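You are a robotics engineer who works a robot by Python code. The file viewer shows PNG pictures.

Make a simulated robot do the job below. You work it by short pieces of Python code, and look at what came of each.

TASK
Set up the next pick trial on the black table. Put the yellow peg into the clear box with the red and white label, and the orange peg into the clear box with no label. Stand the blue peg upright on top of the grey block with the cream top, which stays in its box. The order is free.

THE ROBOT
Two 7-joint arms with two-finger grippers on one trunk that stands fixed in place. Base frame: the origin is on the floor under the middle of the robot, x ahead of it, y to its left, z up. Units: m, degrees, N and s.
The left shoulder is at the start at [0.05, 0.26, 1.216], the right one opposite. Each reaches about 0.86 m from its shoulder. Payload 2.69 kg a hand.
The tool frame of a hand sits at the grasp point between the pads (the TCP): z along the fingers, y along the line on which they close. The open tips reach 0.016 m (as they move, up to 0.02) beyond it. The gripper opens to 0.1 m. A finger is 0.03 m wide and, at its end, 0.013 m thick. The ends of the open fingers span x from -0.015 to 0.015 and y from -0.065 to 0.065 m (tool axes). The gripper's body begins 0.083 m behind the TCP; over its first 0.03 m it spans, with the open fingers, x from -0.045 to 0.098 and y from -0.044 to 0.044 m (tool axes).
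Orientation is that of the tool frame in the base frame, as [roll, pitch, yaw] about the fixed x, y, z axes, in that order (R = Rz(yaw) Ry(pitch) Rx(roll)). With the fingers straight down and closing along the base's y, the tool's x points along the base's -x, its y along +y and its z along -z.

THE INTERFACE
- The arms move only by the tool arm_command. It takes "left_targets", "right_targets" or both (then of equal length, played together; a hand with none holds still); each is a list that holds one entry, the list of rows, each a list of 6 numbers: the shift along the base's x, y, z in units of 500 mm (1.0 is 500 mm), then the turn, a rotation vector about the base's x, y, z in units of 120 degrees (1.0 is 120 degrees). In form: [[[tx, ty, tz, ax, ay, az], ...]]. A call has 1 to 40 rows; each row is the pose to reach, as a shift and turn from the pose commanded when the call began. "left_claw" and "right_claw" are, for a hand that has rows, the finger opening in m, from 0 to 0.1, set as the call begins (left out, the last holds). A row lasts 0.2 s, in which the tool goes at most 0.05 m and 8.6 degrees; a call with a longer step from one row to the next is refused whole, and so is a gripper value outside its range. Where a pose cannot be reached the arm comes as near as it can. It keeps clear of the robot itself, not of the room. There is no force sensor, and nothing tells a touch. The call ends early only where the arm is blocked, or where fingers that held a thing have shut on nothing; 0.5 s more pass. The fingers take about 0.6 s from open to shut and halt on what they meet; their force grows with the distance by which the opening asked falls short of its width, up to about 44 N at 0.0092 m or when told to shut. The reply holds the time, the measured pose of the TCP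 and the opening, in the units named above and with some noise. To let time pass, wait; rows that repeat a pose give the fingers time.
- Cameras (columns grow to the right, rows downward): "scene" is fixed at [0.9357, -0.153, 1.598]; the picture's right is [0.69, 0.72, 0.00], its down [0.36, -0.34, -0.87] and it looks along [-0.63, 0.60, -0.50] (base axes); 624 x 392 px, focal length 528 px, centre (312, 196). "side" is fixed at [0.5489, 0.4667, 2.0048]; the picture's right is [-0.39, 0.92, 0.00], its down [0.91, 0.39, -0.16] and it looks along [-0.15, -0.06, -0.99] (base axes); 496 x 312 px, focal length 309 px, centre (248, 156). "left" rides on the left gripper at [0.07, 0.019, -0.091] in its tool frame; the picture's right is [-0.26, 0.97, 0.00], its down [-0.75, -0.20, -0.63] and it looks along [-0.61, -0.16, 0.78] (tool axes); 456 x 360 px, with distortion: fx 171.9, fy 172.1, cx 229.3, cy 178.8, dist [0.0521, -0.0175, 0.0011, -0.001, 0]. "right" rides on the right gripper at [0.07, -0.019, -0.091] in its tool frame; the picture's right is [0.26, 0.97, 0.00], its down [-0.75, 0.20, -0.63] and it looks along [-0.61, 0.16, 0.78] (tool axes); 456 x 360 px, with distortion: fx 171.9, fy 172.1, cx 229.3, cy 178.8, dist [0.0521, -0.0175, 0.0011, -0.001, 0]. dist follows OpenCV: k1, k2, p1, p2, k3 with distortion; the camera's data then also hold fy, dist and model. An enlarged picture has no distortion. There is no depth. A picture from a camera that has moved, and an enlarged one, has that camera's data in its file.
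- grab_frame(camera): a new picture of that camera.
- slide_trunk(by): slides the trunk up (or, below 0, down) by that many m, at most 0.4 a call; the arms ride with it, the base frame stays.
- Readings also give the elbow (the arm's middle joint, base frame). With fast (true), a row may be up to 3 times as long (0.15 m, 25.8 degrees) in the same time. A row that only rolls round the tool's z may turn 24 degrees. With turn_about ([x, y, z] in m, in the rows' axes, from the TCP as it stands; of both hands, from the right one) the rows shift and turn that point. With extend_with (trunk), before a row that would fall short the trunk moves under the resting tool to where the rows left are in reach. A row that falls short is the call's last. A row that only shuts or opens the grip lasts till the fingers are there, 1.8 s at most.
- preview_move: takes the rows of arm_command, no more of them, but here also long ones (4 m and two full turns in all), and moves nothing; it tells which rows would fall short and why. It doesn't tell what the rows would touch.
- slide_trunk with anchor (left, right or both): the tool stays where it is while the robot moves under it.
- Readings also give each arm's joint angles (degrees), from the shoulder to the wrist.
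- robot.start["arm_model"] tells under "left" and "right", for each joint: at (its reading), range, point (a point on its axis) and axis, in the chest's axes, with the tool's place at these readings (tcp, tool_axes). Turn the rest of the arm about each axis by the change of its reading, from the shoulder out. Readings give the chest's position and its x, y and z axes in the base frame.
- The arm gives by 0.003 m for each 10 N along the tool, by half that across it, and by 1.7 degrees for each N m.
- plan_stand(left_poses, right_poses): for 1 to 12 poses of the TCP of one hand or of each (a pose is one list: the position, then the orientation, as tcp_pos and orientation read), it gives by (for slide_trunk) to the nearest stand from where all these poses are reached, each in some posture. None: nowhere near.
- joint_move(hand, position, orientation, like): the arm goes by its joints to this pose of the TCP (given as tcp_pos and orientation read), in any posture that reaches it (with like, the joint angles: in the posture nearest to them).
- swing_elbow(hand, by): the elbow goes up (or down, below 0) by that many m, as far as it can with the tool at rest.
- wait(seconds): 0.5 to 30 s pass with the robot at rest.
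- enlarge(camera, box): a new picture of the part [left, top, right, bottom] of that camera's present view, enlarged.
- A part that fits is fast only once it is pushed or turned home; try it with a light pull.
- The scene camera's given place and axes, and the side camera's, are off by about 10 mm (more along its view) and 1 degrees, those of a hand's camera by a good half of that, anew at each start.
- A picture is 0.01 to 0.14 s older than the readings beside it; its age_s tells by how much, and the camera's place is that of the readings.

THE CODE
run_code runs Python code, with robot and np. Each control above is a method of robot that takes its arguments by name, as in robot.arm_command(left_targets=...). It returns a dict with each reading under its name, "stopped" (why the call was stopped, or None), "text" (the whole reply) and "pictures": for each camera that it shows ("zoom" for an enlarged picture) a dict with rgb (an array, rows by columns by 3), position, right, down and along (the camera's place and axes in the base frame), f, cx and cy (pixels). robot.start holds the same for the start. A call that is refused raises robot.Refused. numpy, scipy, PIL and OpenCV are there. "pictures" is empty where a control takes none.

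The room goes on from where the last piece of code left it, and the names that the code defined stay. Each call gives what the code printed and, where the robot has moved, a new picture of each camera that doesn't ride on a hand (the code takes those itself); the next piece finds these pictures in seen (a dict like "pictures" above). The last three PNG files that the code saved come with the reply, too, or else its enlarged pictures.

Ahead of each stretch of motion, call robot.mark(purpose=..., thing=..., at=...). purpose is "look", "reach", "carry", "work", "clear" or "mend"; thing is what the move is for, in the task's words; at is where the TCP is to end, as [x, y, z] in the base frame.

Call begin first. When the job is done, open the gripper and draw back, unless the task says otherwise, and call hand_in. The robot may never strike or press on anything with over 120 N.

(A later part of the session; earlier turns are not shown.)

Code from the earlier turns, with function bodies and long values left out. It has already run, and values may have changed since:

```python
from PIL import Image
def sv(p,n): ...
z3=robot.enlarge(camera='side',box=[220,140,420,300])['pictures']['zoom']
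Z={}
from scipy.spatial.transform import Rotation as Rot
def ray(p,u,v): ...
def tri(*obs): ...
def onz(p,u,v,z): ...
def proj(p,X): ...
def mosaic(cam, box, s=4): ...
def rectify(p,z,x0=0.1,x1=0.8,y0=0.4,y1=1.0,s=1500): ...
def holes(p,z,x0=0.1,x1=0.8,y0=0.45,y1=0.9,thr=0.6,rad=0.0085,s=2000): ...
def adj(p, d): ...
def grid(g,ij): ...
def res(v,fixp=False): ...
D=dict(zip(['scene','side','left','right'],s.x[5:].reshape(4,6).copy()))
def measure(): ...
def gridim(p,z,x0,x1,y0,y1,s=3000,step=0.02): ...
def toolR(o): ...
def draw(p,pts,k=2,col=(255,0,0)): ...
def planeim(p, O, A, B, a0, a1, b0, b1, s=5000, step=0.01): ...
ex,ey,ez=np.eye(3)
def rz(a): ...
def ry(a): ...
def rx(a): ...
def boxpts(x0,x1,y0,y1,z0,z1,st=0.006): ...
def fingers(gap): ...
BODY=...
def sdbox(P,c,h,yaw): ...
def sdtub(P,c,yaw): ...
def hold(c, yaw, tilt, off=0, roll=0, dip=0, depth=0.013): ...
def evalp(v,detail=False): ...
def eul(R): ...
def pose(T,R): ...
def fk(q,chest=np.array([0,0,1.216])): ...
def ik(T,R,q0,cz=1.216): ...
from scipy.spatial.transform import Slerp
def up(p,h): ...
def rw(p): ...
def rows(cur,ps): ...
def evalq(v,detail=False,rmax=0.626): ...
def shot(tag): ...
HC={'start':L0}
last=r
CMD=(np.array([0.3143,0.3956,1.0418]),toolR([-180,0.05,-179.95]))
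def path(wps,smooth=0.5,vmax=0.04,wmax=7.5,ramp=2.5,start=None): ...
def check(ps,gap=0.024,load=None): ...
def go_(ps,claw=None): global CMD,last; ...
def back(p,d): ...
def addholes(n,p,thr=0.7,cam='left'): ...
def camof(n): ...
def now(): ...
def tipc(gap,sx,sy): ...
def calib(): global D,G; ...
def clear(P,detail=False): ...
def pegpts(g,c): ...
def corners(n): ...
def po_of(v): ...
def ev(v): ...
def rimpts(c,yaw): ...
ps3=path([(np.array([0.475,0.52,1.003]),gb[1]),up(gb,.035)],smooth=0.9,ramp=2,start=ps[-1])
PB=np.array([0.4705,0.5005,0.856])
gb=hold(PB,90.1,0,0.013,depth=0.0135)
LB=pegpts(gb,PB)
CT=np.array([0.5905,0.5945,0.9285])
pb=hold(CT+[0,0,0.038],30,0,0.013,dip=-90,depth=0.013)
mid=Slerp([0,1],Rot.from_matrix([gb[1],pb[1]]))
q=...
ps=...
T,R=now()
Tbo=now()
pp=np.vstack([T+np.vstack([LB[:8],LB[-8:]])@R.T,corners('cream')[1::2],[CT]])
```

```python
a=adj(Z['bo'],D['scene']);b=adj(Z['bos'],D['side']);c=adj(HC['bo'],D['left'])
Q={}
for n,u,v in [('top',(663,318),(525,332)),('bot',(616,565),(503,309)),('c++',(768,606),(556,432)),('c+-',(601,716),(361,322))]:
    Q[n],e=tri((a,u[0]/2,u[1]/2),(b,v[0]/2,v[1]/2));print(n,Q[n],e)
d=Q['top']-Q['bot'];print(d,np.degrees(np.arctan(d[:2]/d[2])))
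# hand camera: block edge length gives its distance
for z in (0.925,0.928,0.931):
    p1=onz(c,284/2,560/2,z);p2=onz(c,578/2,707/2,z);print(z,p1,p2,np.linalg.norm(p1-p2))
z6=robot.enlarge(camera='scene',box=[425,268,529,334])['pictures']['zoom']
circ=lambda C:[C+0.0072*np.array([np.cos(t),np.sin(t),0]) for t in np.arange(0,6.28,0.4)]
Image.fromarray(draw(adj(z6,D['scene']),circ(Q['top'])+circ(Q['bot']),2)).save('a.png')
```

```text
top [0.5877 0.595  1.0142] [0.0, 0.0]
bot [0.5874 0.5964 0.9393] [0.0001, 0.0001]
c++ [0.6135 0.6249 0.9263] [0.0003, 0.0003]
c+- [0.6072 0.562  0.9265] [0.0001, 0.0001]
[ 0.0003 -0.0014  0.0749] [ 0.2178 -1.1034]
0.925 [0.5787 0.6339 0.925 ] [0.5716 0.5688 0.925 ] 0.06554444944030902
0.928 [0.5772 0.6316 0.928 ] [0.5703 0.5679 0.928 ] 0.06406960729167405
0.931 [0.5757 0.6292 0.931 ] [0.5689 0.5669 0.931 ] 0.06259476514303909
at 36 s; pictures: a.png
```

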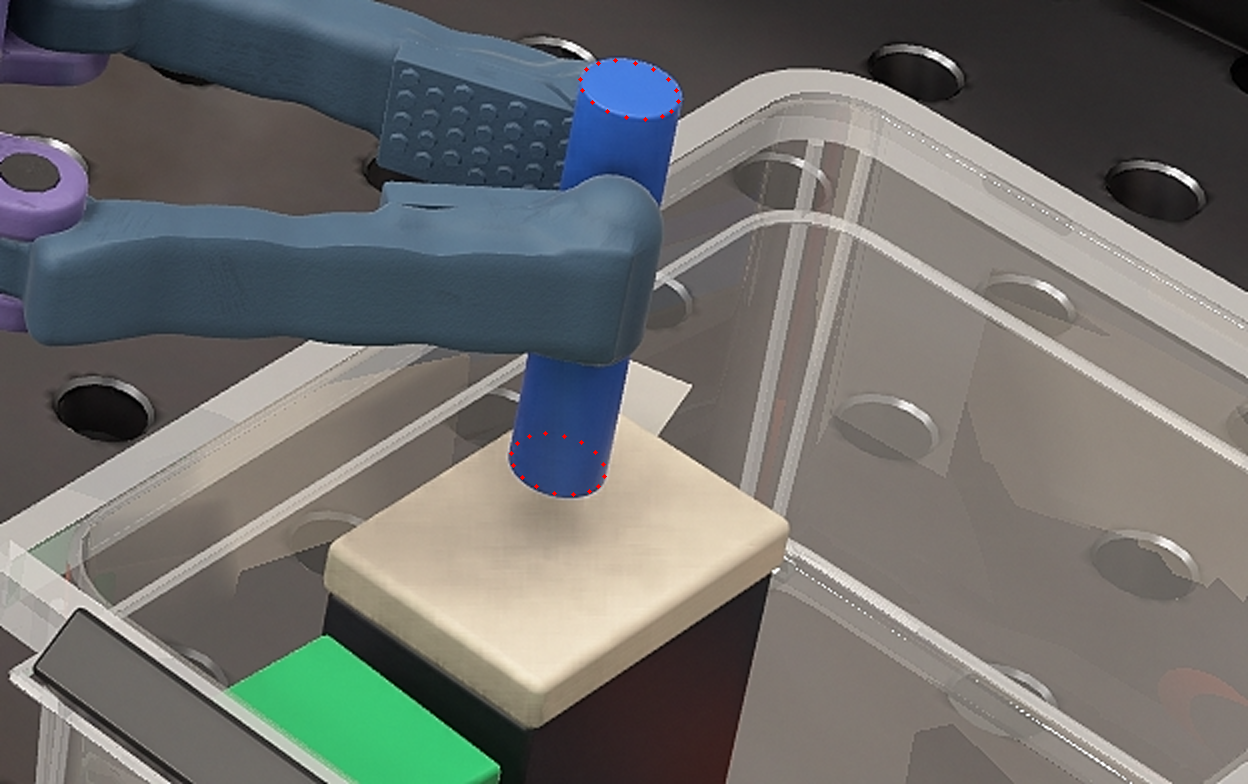

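```python
tg=(CMD[0]+[0.002,-0.0005,-0.0112],rx(-0.4)@CMD[1])
go_(path([tg],vmax=0.008))
z7=robot.enlarge(camera='scene',box=[425,268,529,334])['pictures']['zoom']
h7=robot.enlarge(camera='left',box=[150,110,330,252])['pictures']['zoom']
s7=robot.enlarge(camera='side',box=[235,208,318,260])['pictures']['zoom']
dl=now()[0]-Tbo[0];print(dl)
Image.fromarray(draw(adj(z7,D['scene']),circ(Q['top']+dl),2)).save('a.png');Image.fromarray(draw(h7,[],2)).save('b.png');Image.fromarray(draw(adj(s7,D['side']),circ(Q['top']+dl),2)).save('c.png')
```

```text
stopped: None | t 37.3 tcp [0.5799, 0.587, 0.9812] err mm [-1.3 -0.5 -1.1] deg [0.3  0.01 0.1 ] gap 0.0147
  joints [-30.4, 115.3, 4.1, 106.3, -8.7, -56.7, -50.2] elbow [0.1378, 0.558, 1.1496] chest [-0.0011, 0.0007, 1.0376]
[ 0.0001  0.0006 -0.0112]
at 37 s; pictures: scene, side, a.png, b.png, c.png
```

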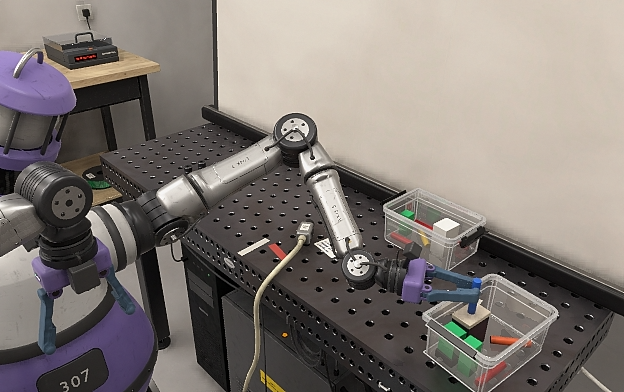

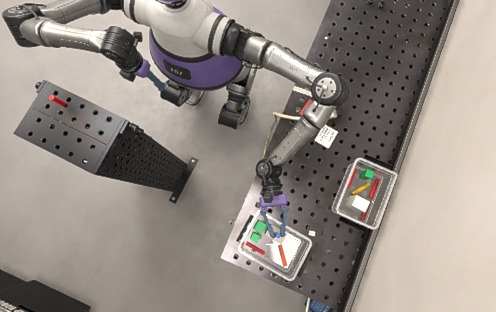

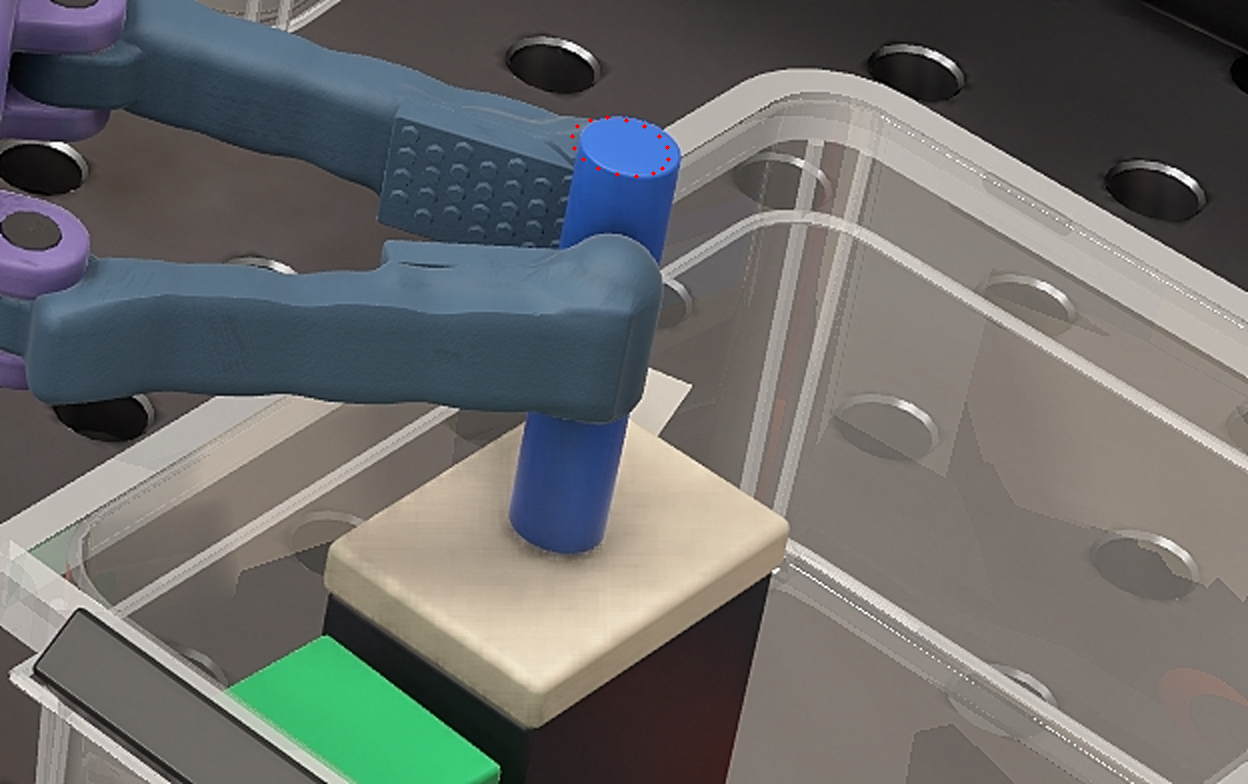

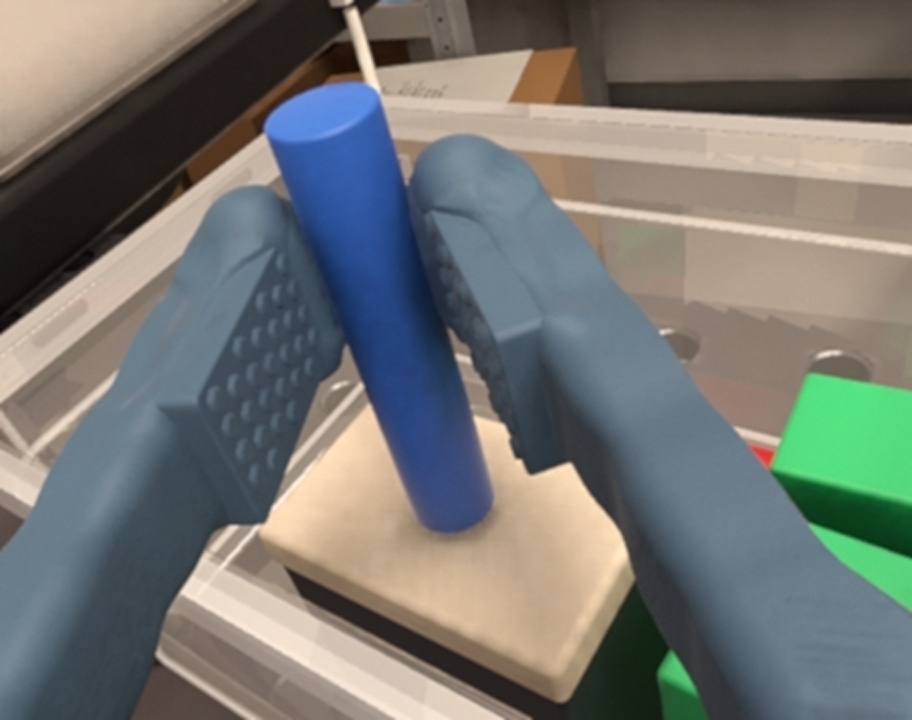

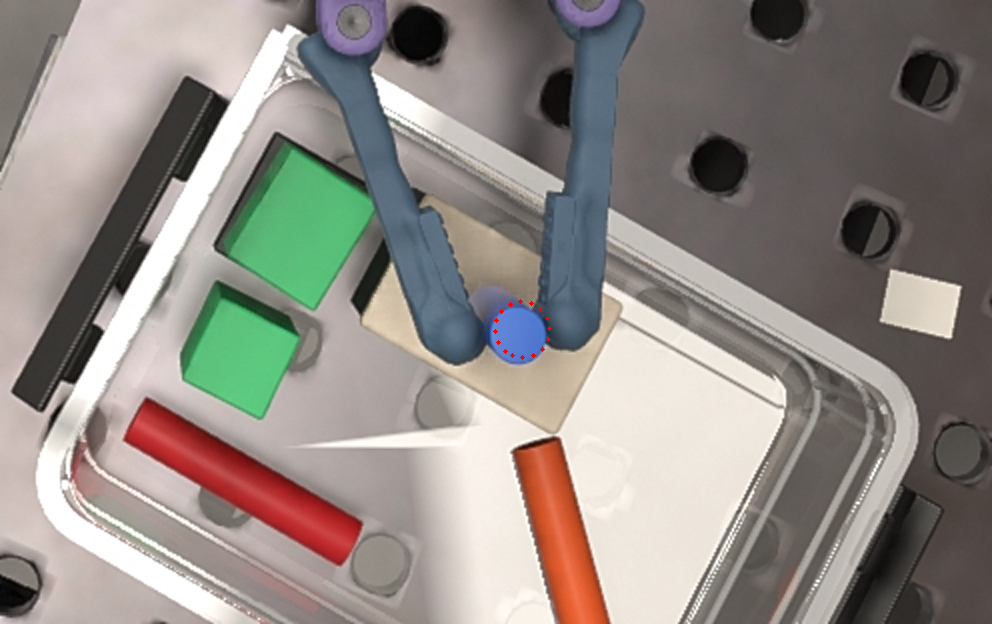

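```python
print(tri((adj(z7,D['scene']),315,73.5),(adj(s7,D['side']),259.5,167.5)))
END=(CMD[0]-CMD[1][:,2]*0.10+[0,0,0.08],CMD[1])
robot.mark(purpose='clear',thing='blue peg',at=[float(a) for a in END[0]])
go_([CMD],0.05)
z8=robot.enlarge(camera='scene',box=[425,268,529,334])['pictures']['zoom']
h8=robot.enlarge(camera='left',box=[150,110,330,252])['pictures']['zoom']
Image.fromarray(draw(z8,[],2)).save('a.png');Image.fromarray(draw(h8,[],2)).save('b.png')
ps=path([(CMD[0]-CMD[1][:,2]*0.035+[0,0,0.015],CMD[1]),END],smooth=0.5,vmax=0.03);check(ps,0.05)
```

```text
(array([0.5894, 0.5951, 1.0043]), [0.0, 0.0])
stopped: None | t 38.1 tcp [0.58, 0.587, 0.9811] err mm [-1.2 -0.5 -1.2] deg [ 0.2   0.02 -0.  ] gap 0.0504
  joints [-30.4, 115.3, 4.1, 106.2, -8.7, -56.7, -50.2] elbow [0.1378, 0.558, 1.1496] chest [-0.0011, 0.0007, 1.0376]
7 rows; clearance [('B', 23.6), ('B', 34.5), ('latB', 48.6), ('latB', 64.5), ('latB', 84.0), ('latB', 97.2), ('latB', 101.7)]
lowest 0.9395459835803607 | every row is in reach
at 38 s; pictures: scene, side, a.png, b.png
```

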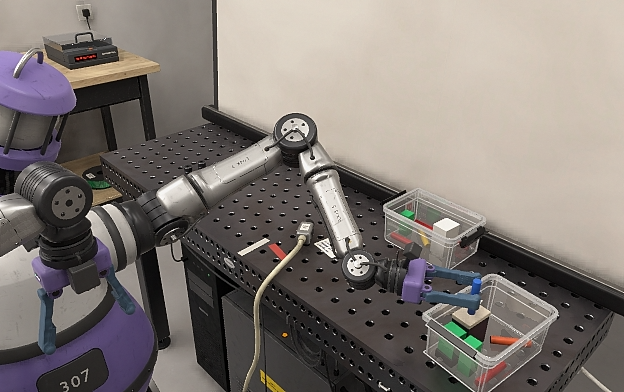

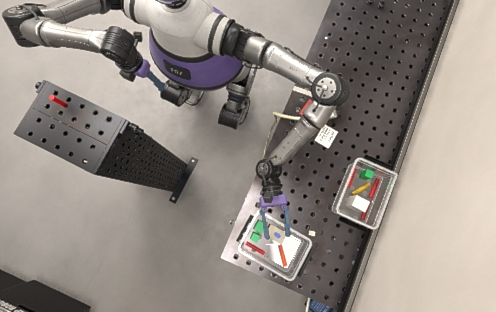

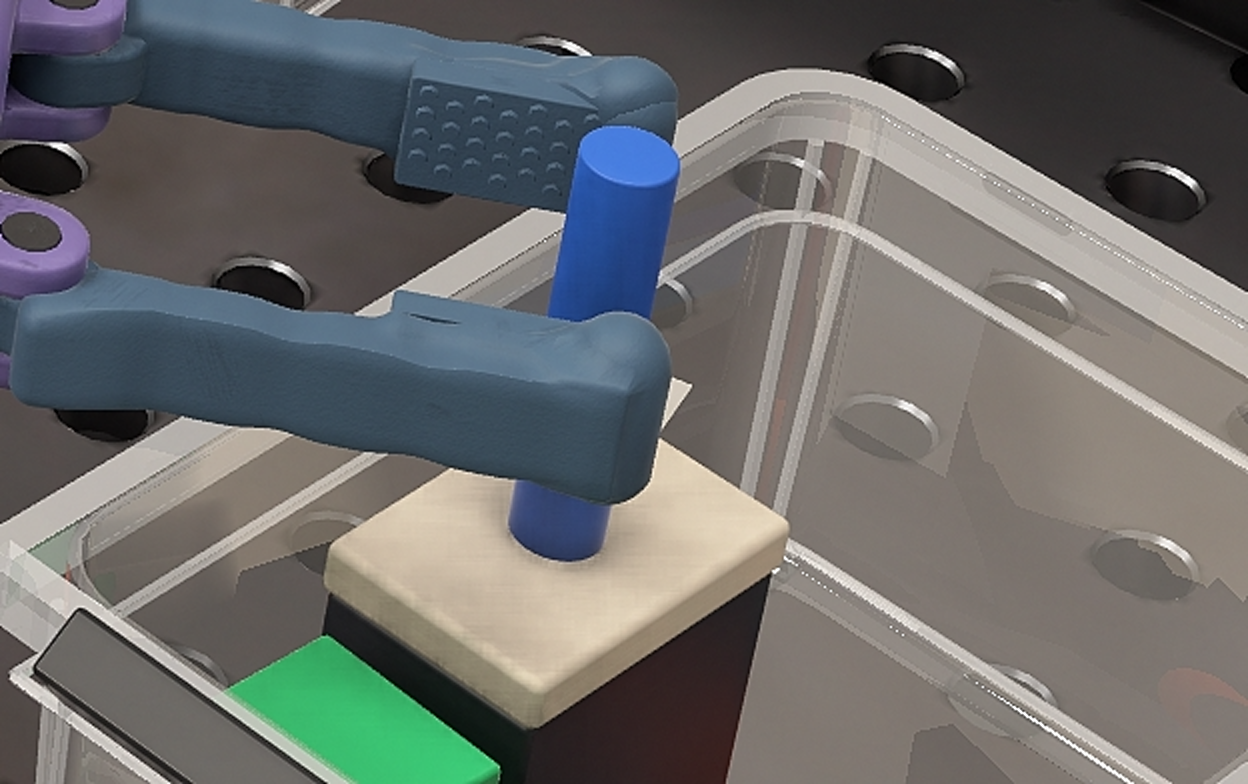

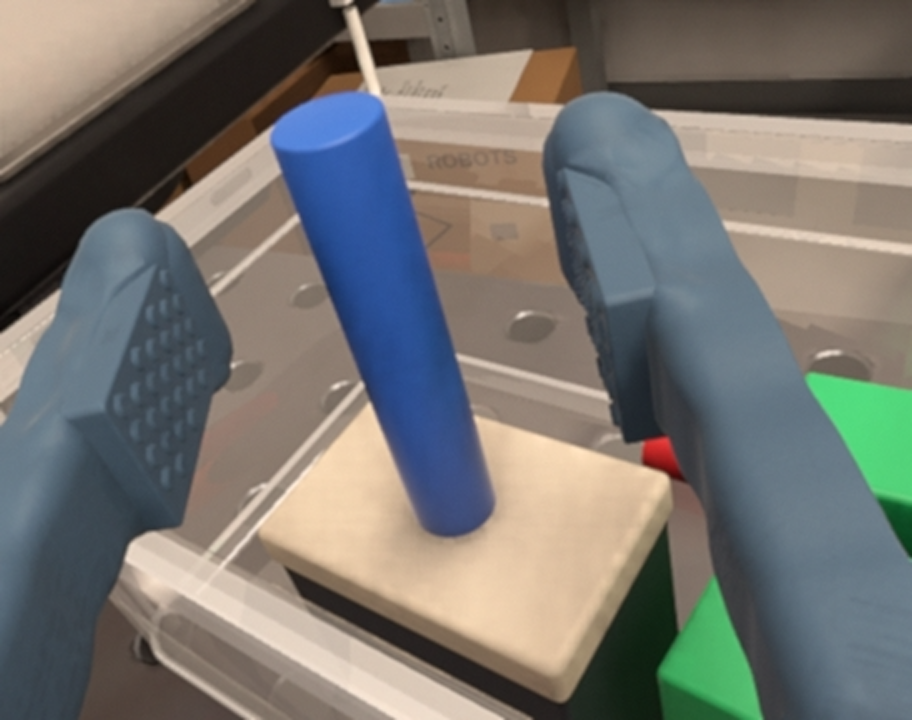

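```python
go_(ps,0.09)
sv(robot.enlarge(camera='scene',box=[370,170,510,280])['pictures']['zoom'],'a.png')
sv(robot.enlarge(camera='scene',box=[390,260,590,392])['pictures']['zoom'],'b.png')
Image.fromarray(np.hstack([z3['rgb'],robot.enlarge(camera='side',box=[220,140,420,300])['pictures']['zoom']['rgb']])).resize((1686,530)).save('c.png')
```

```text
stopped: None | t 40.0 tcp [0.4948, 0.5369, 1.0627] err mm [ 0.2 -0.6  0.1] deg [0.2  0.03 0.2 ] gap 0.0903
  joints [5.5, 122.6, -18.9, 128.1, 2.9, -60.2, -56.8] elbow [0.0527, 0.5414, 1.2117] chest [-0.0002, -0.0004, 1.0353]
at 40 s; pictures: scene, side, a.png, b.png, c.png
```

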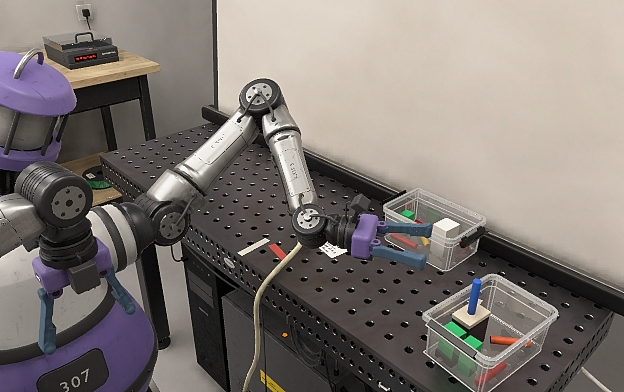

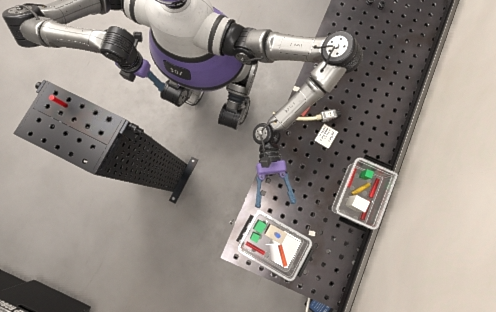

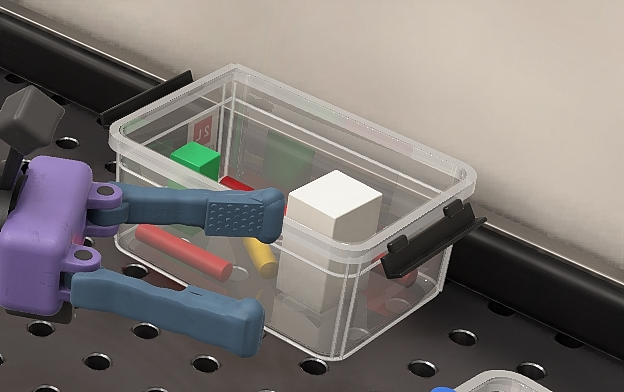

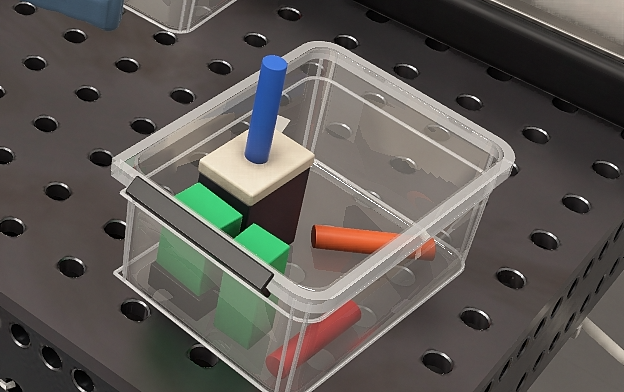

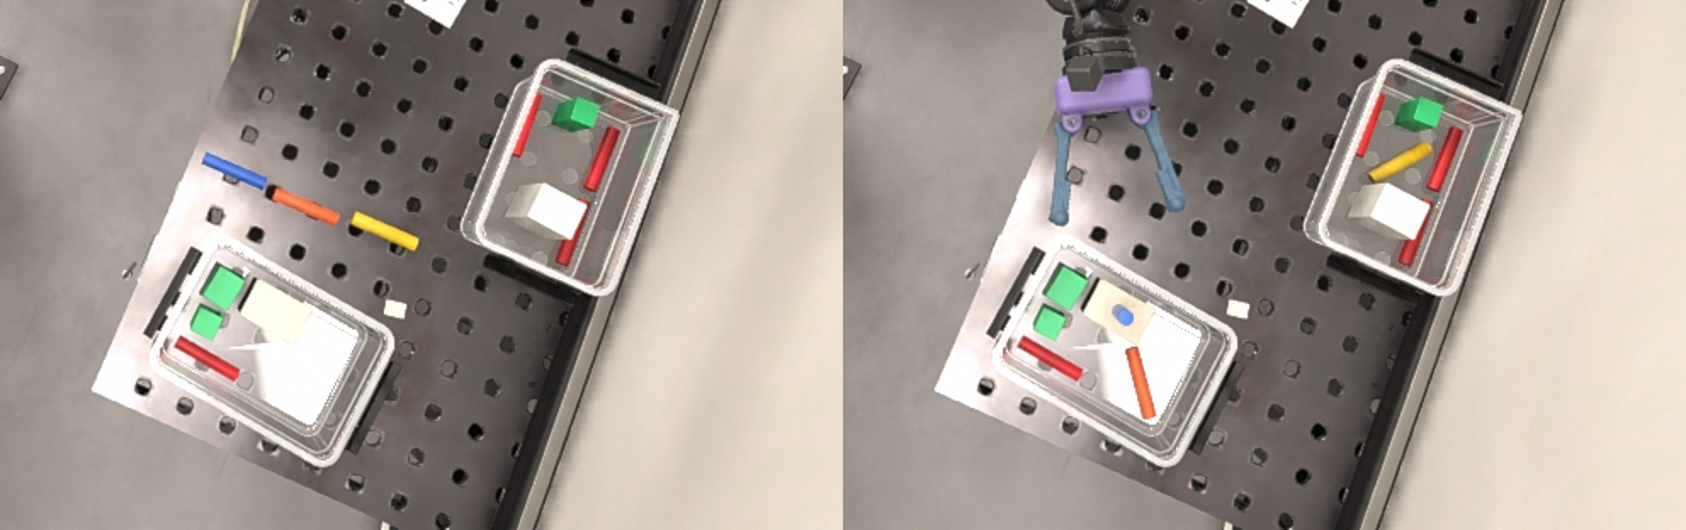

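Request:
hand_in()

```text
Handed in.
```

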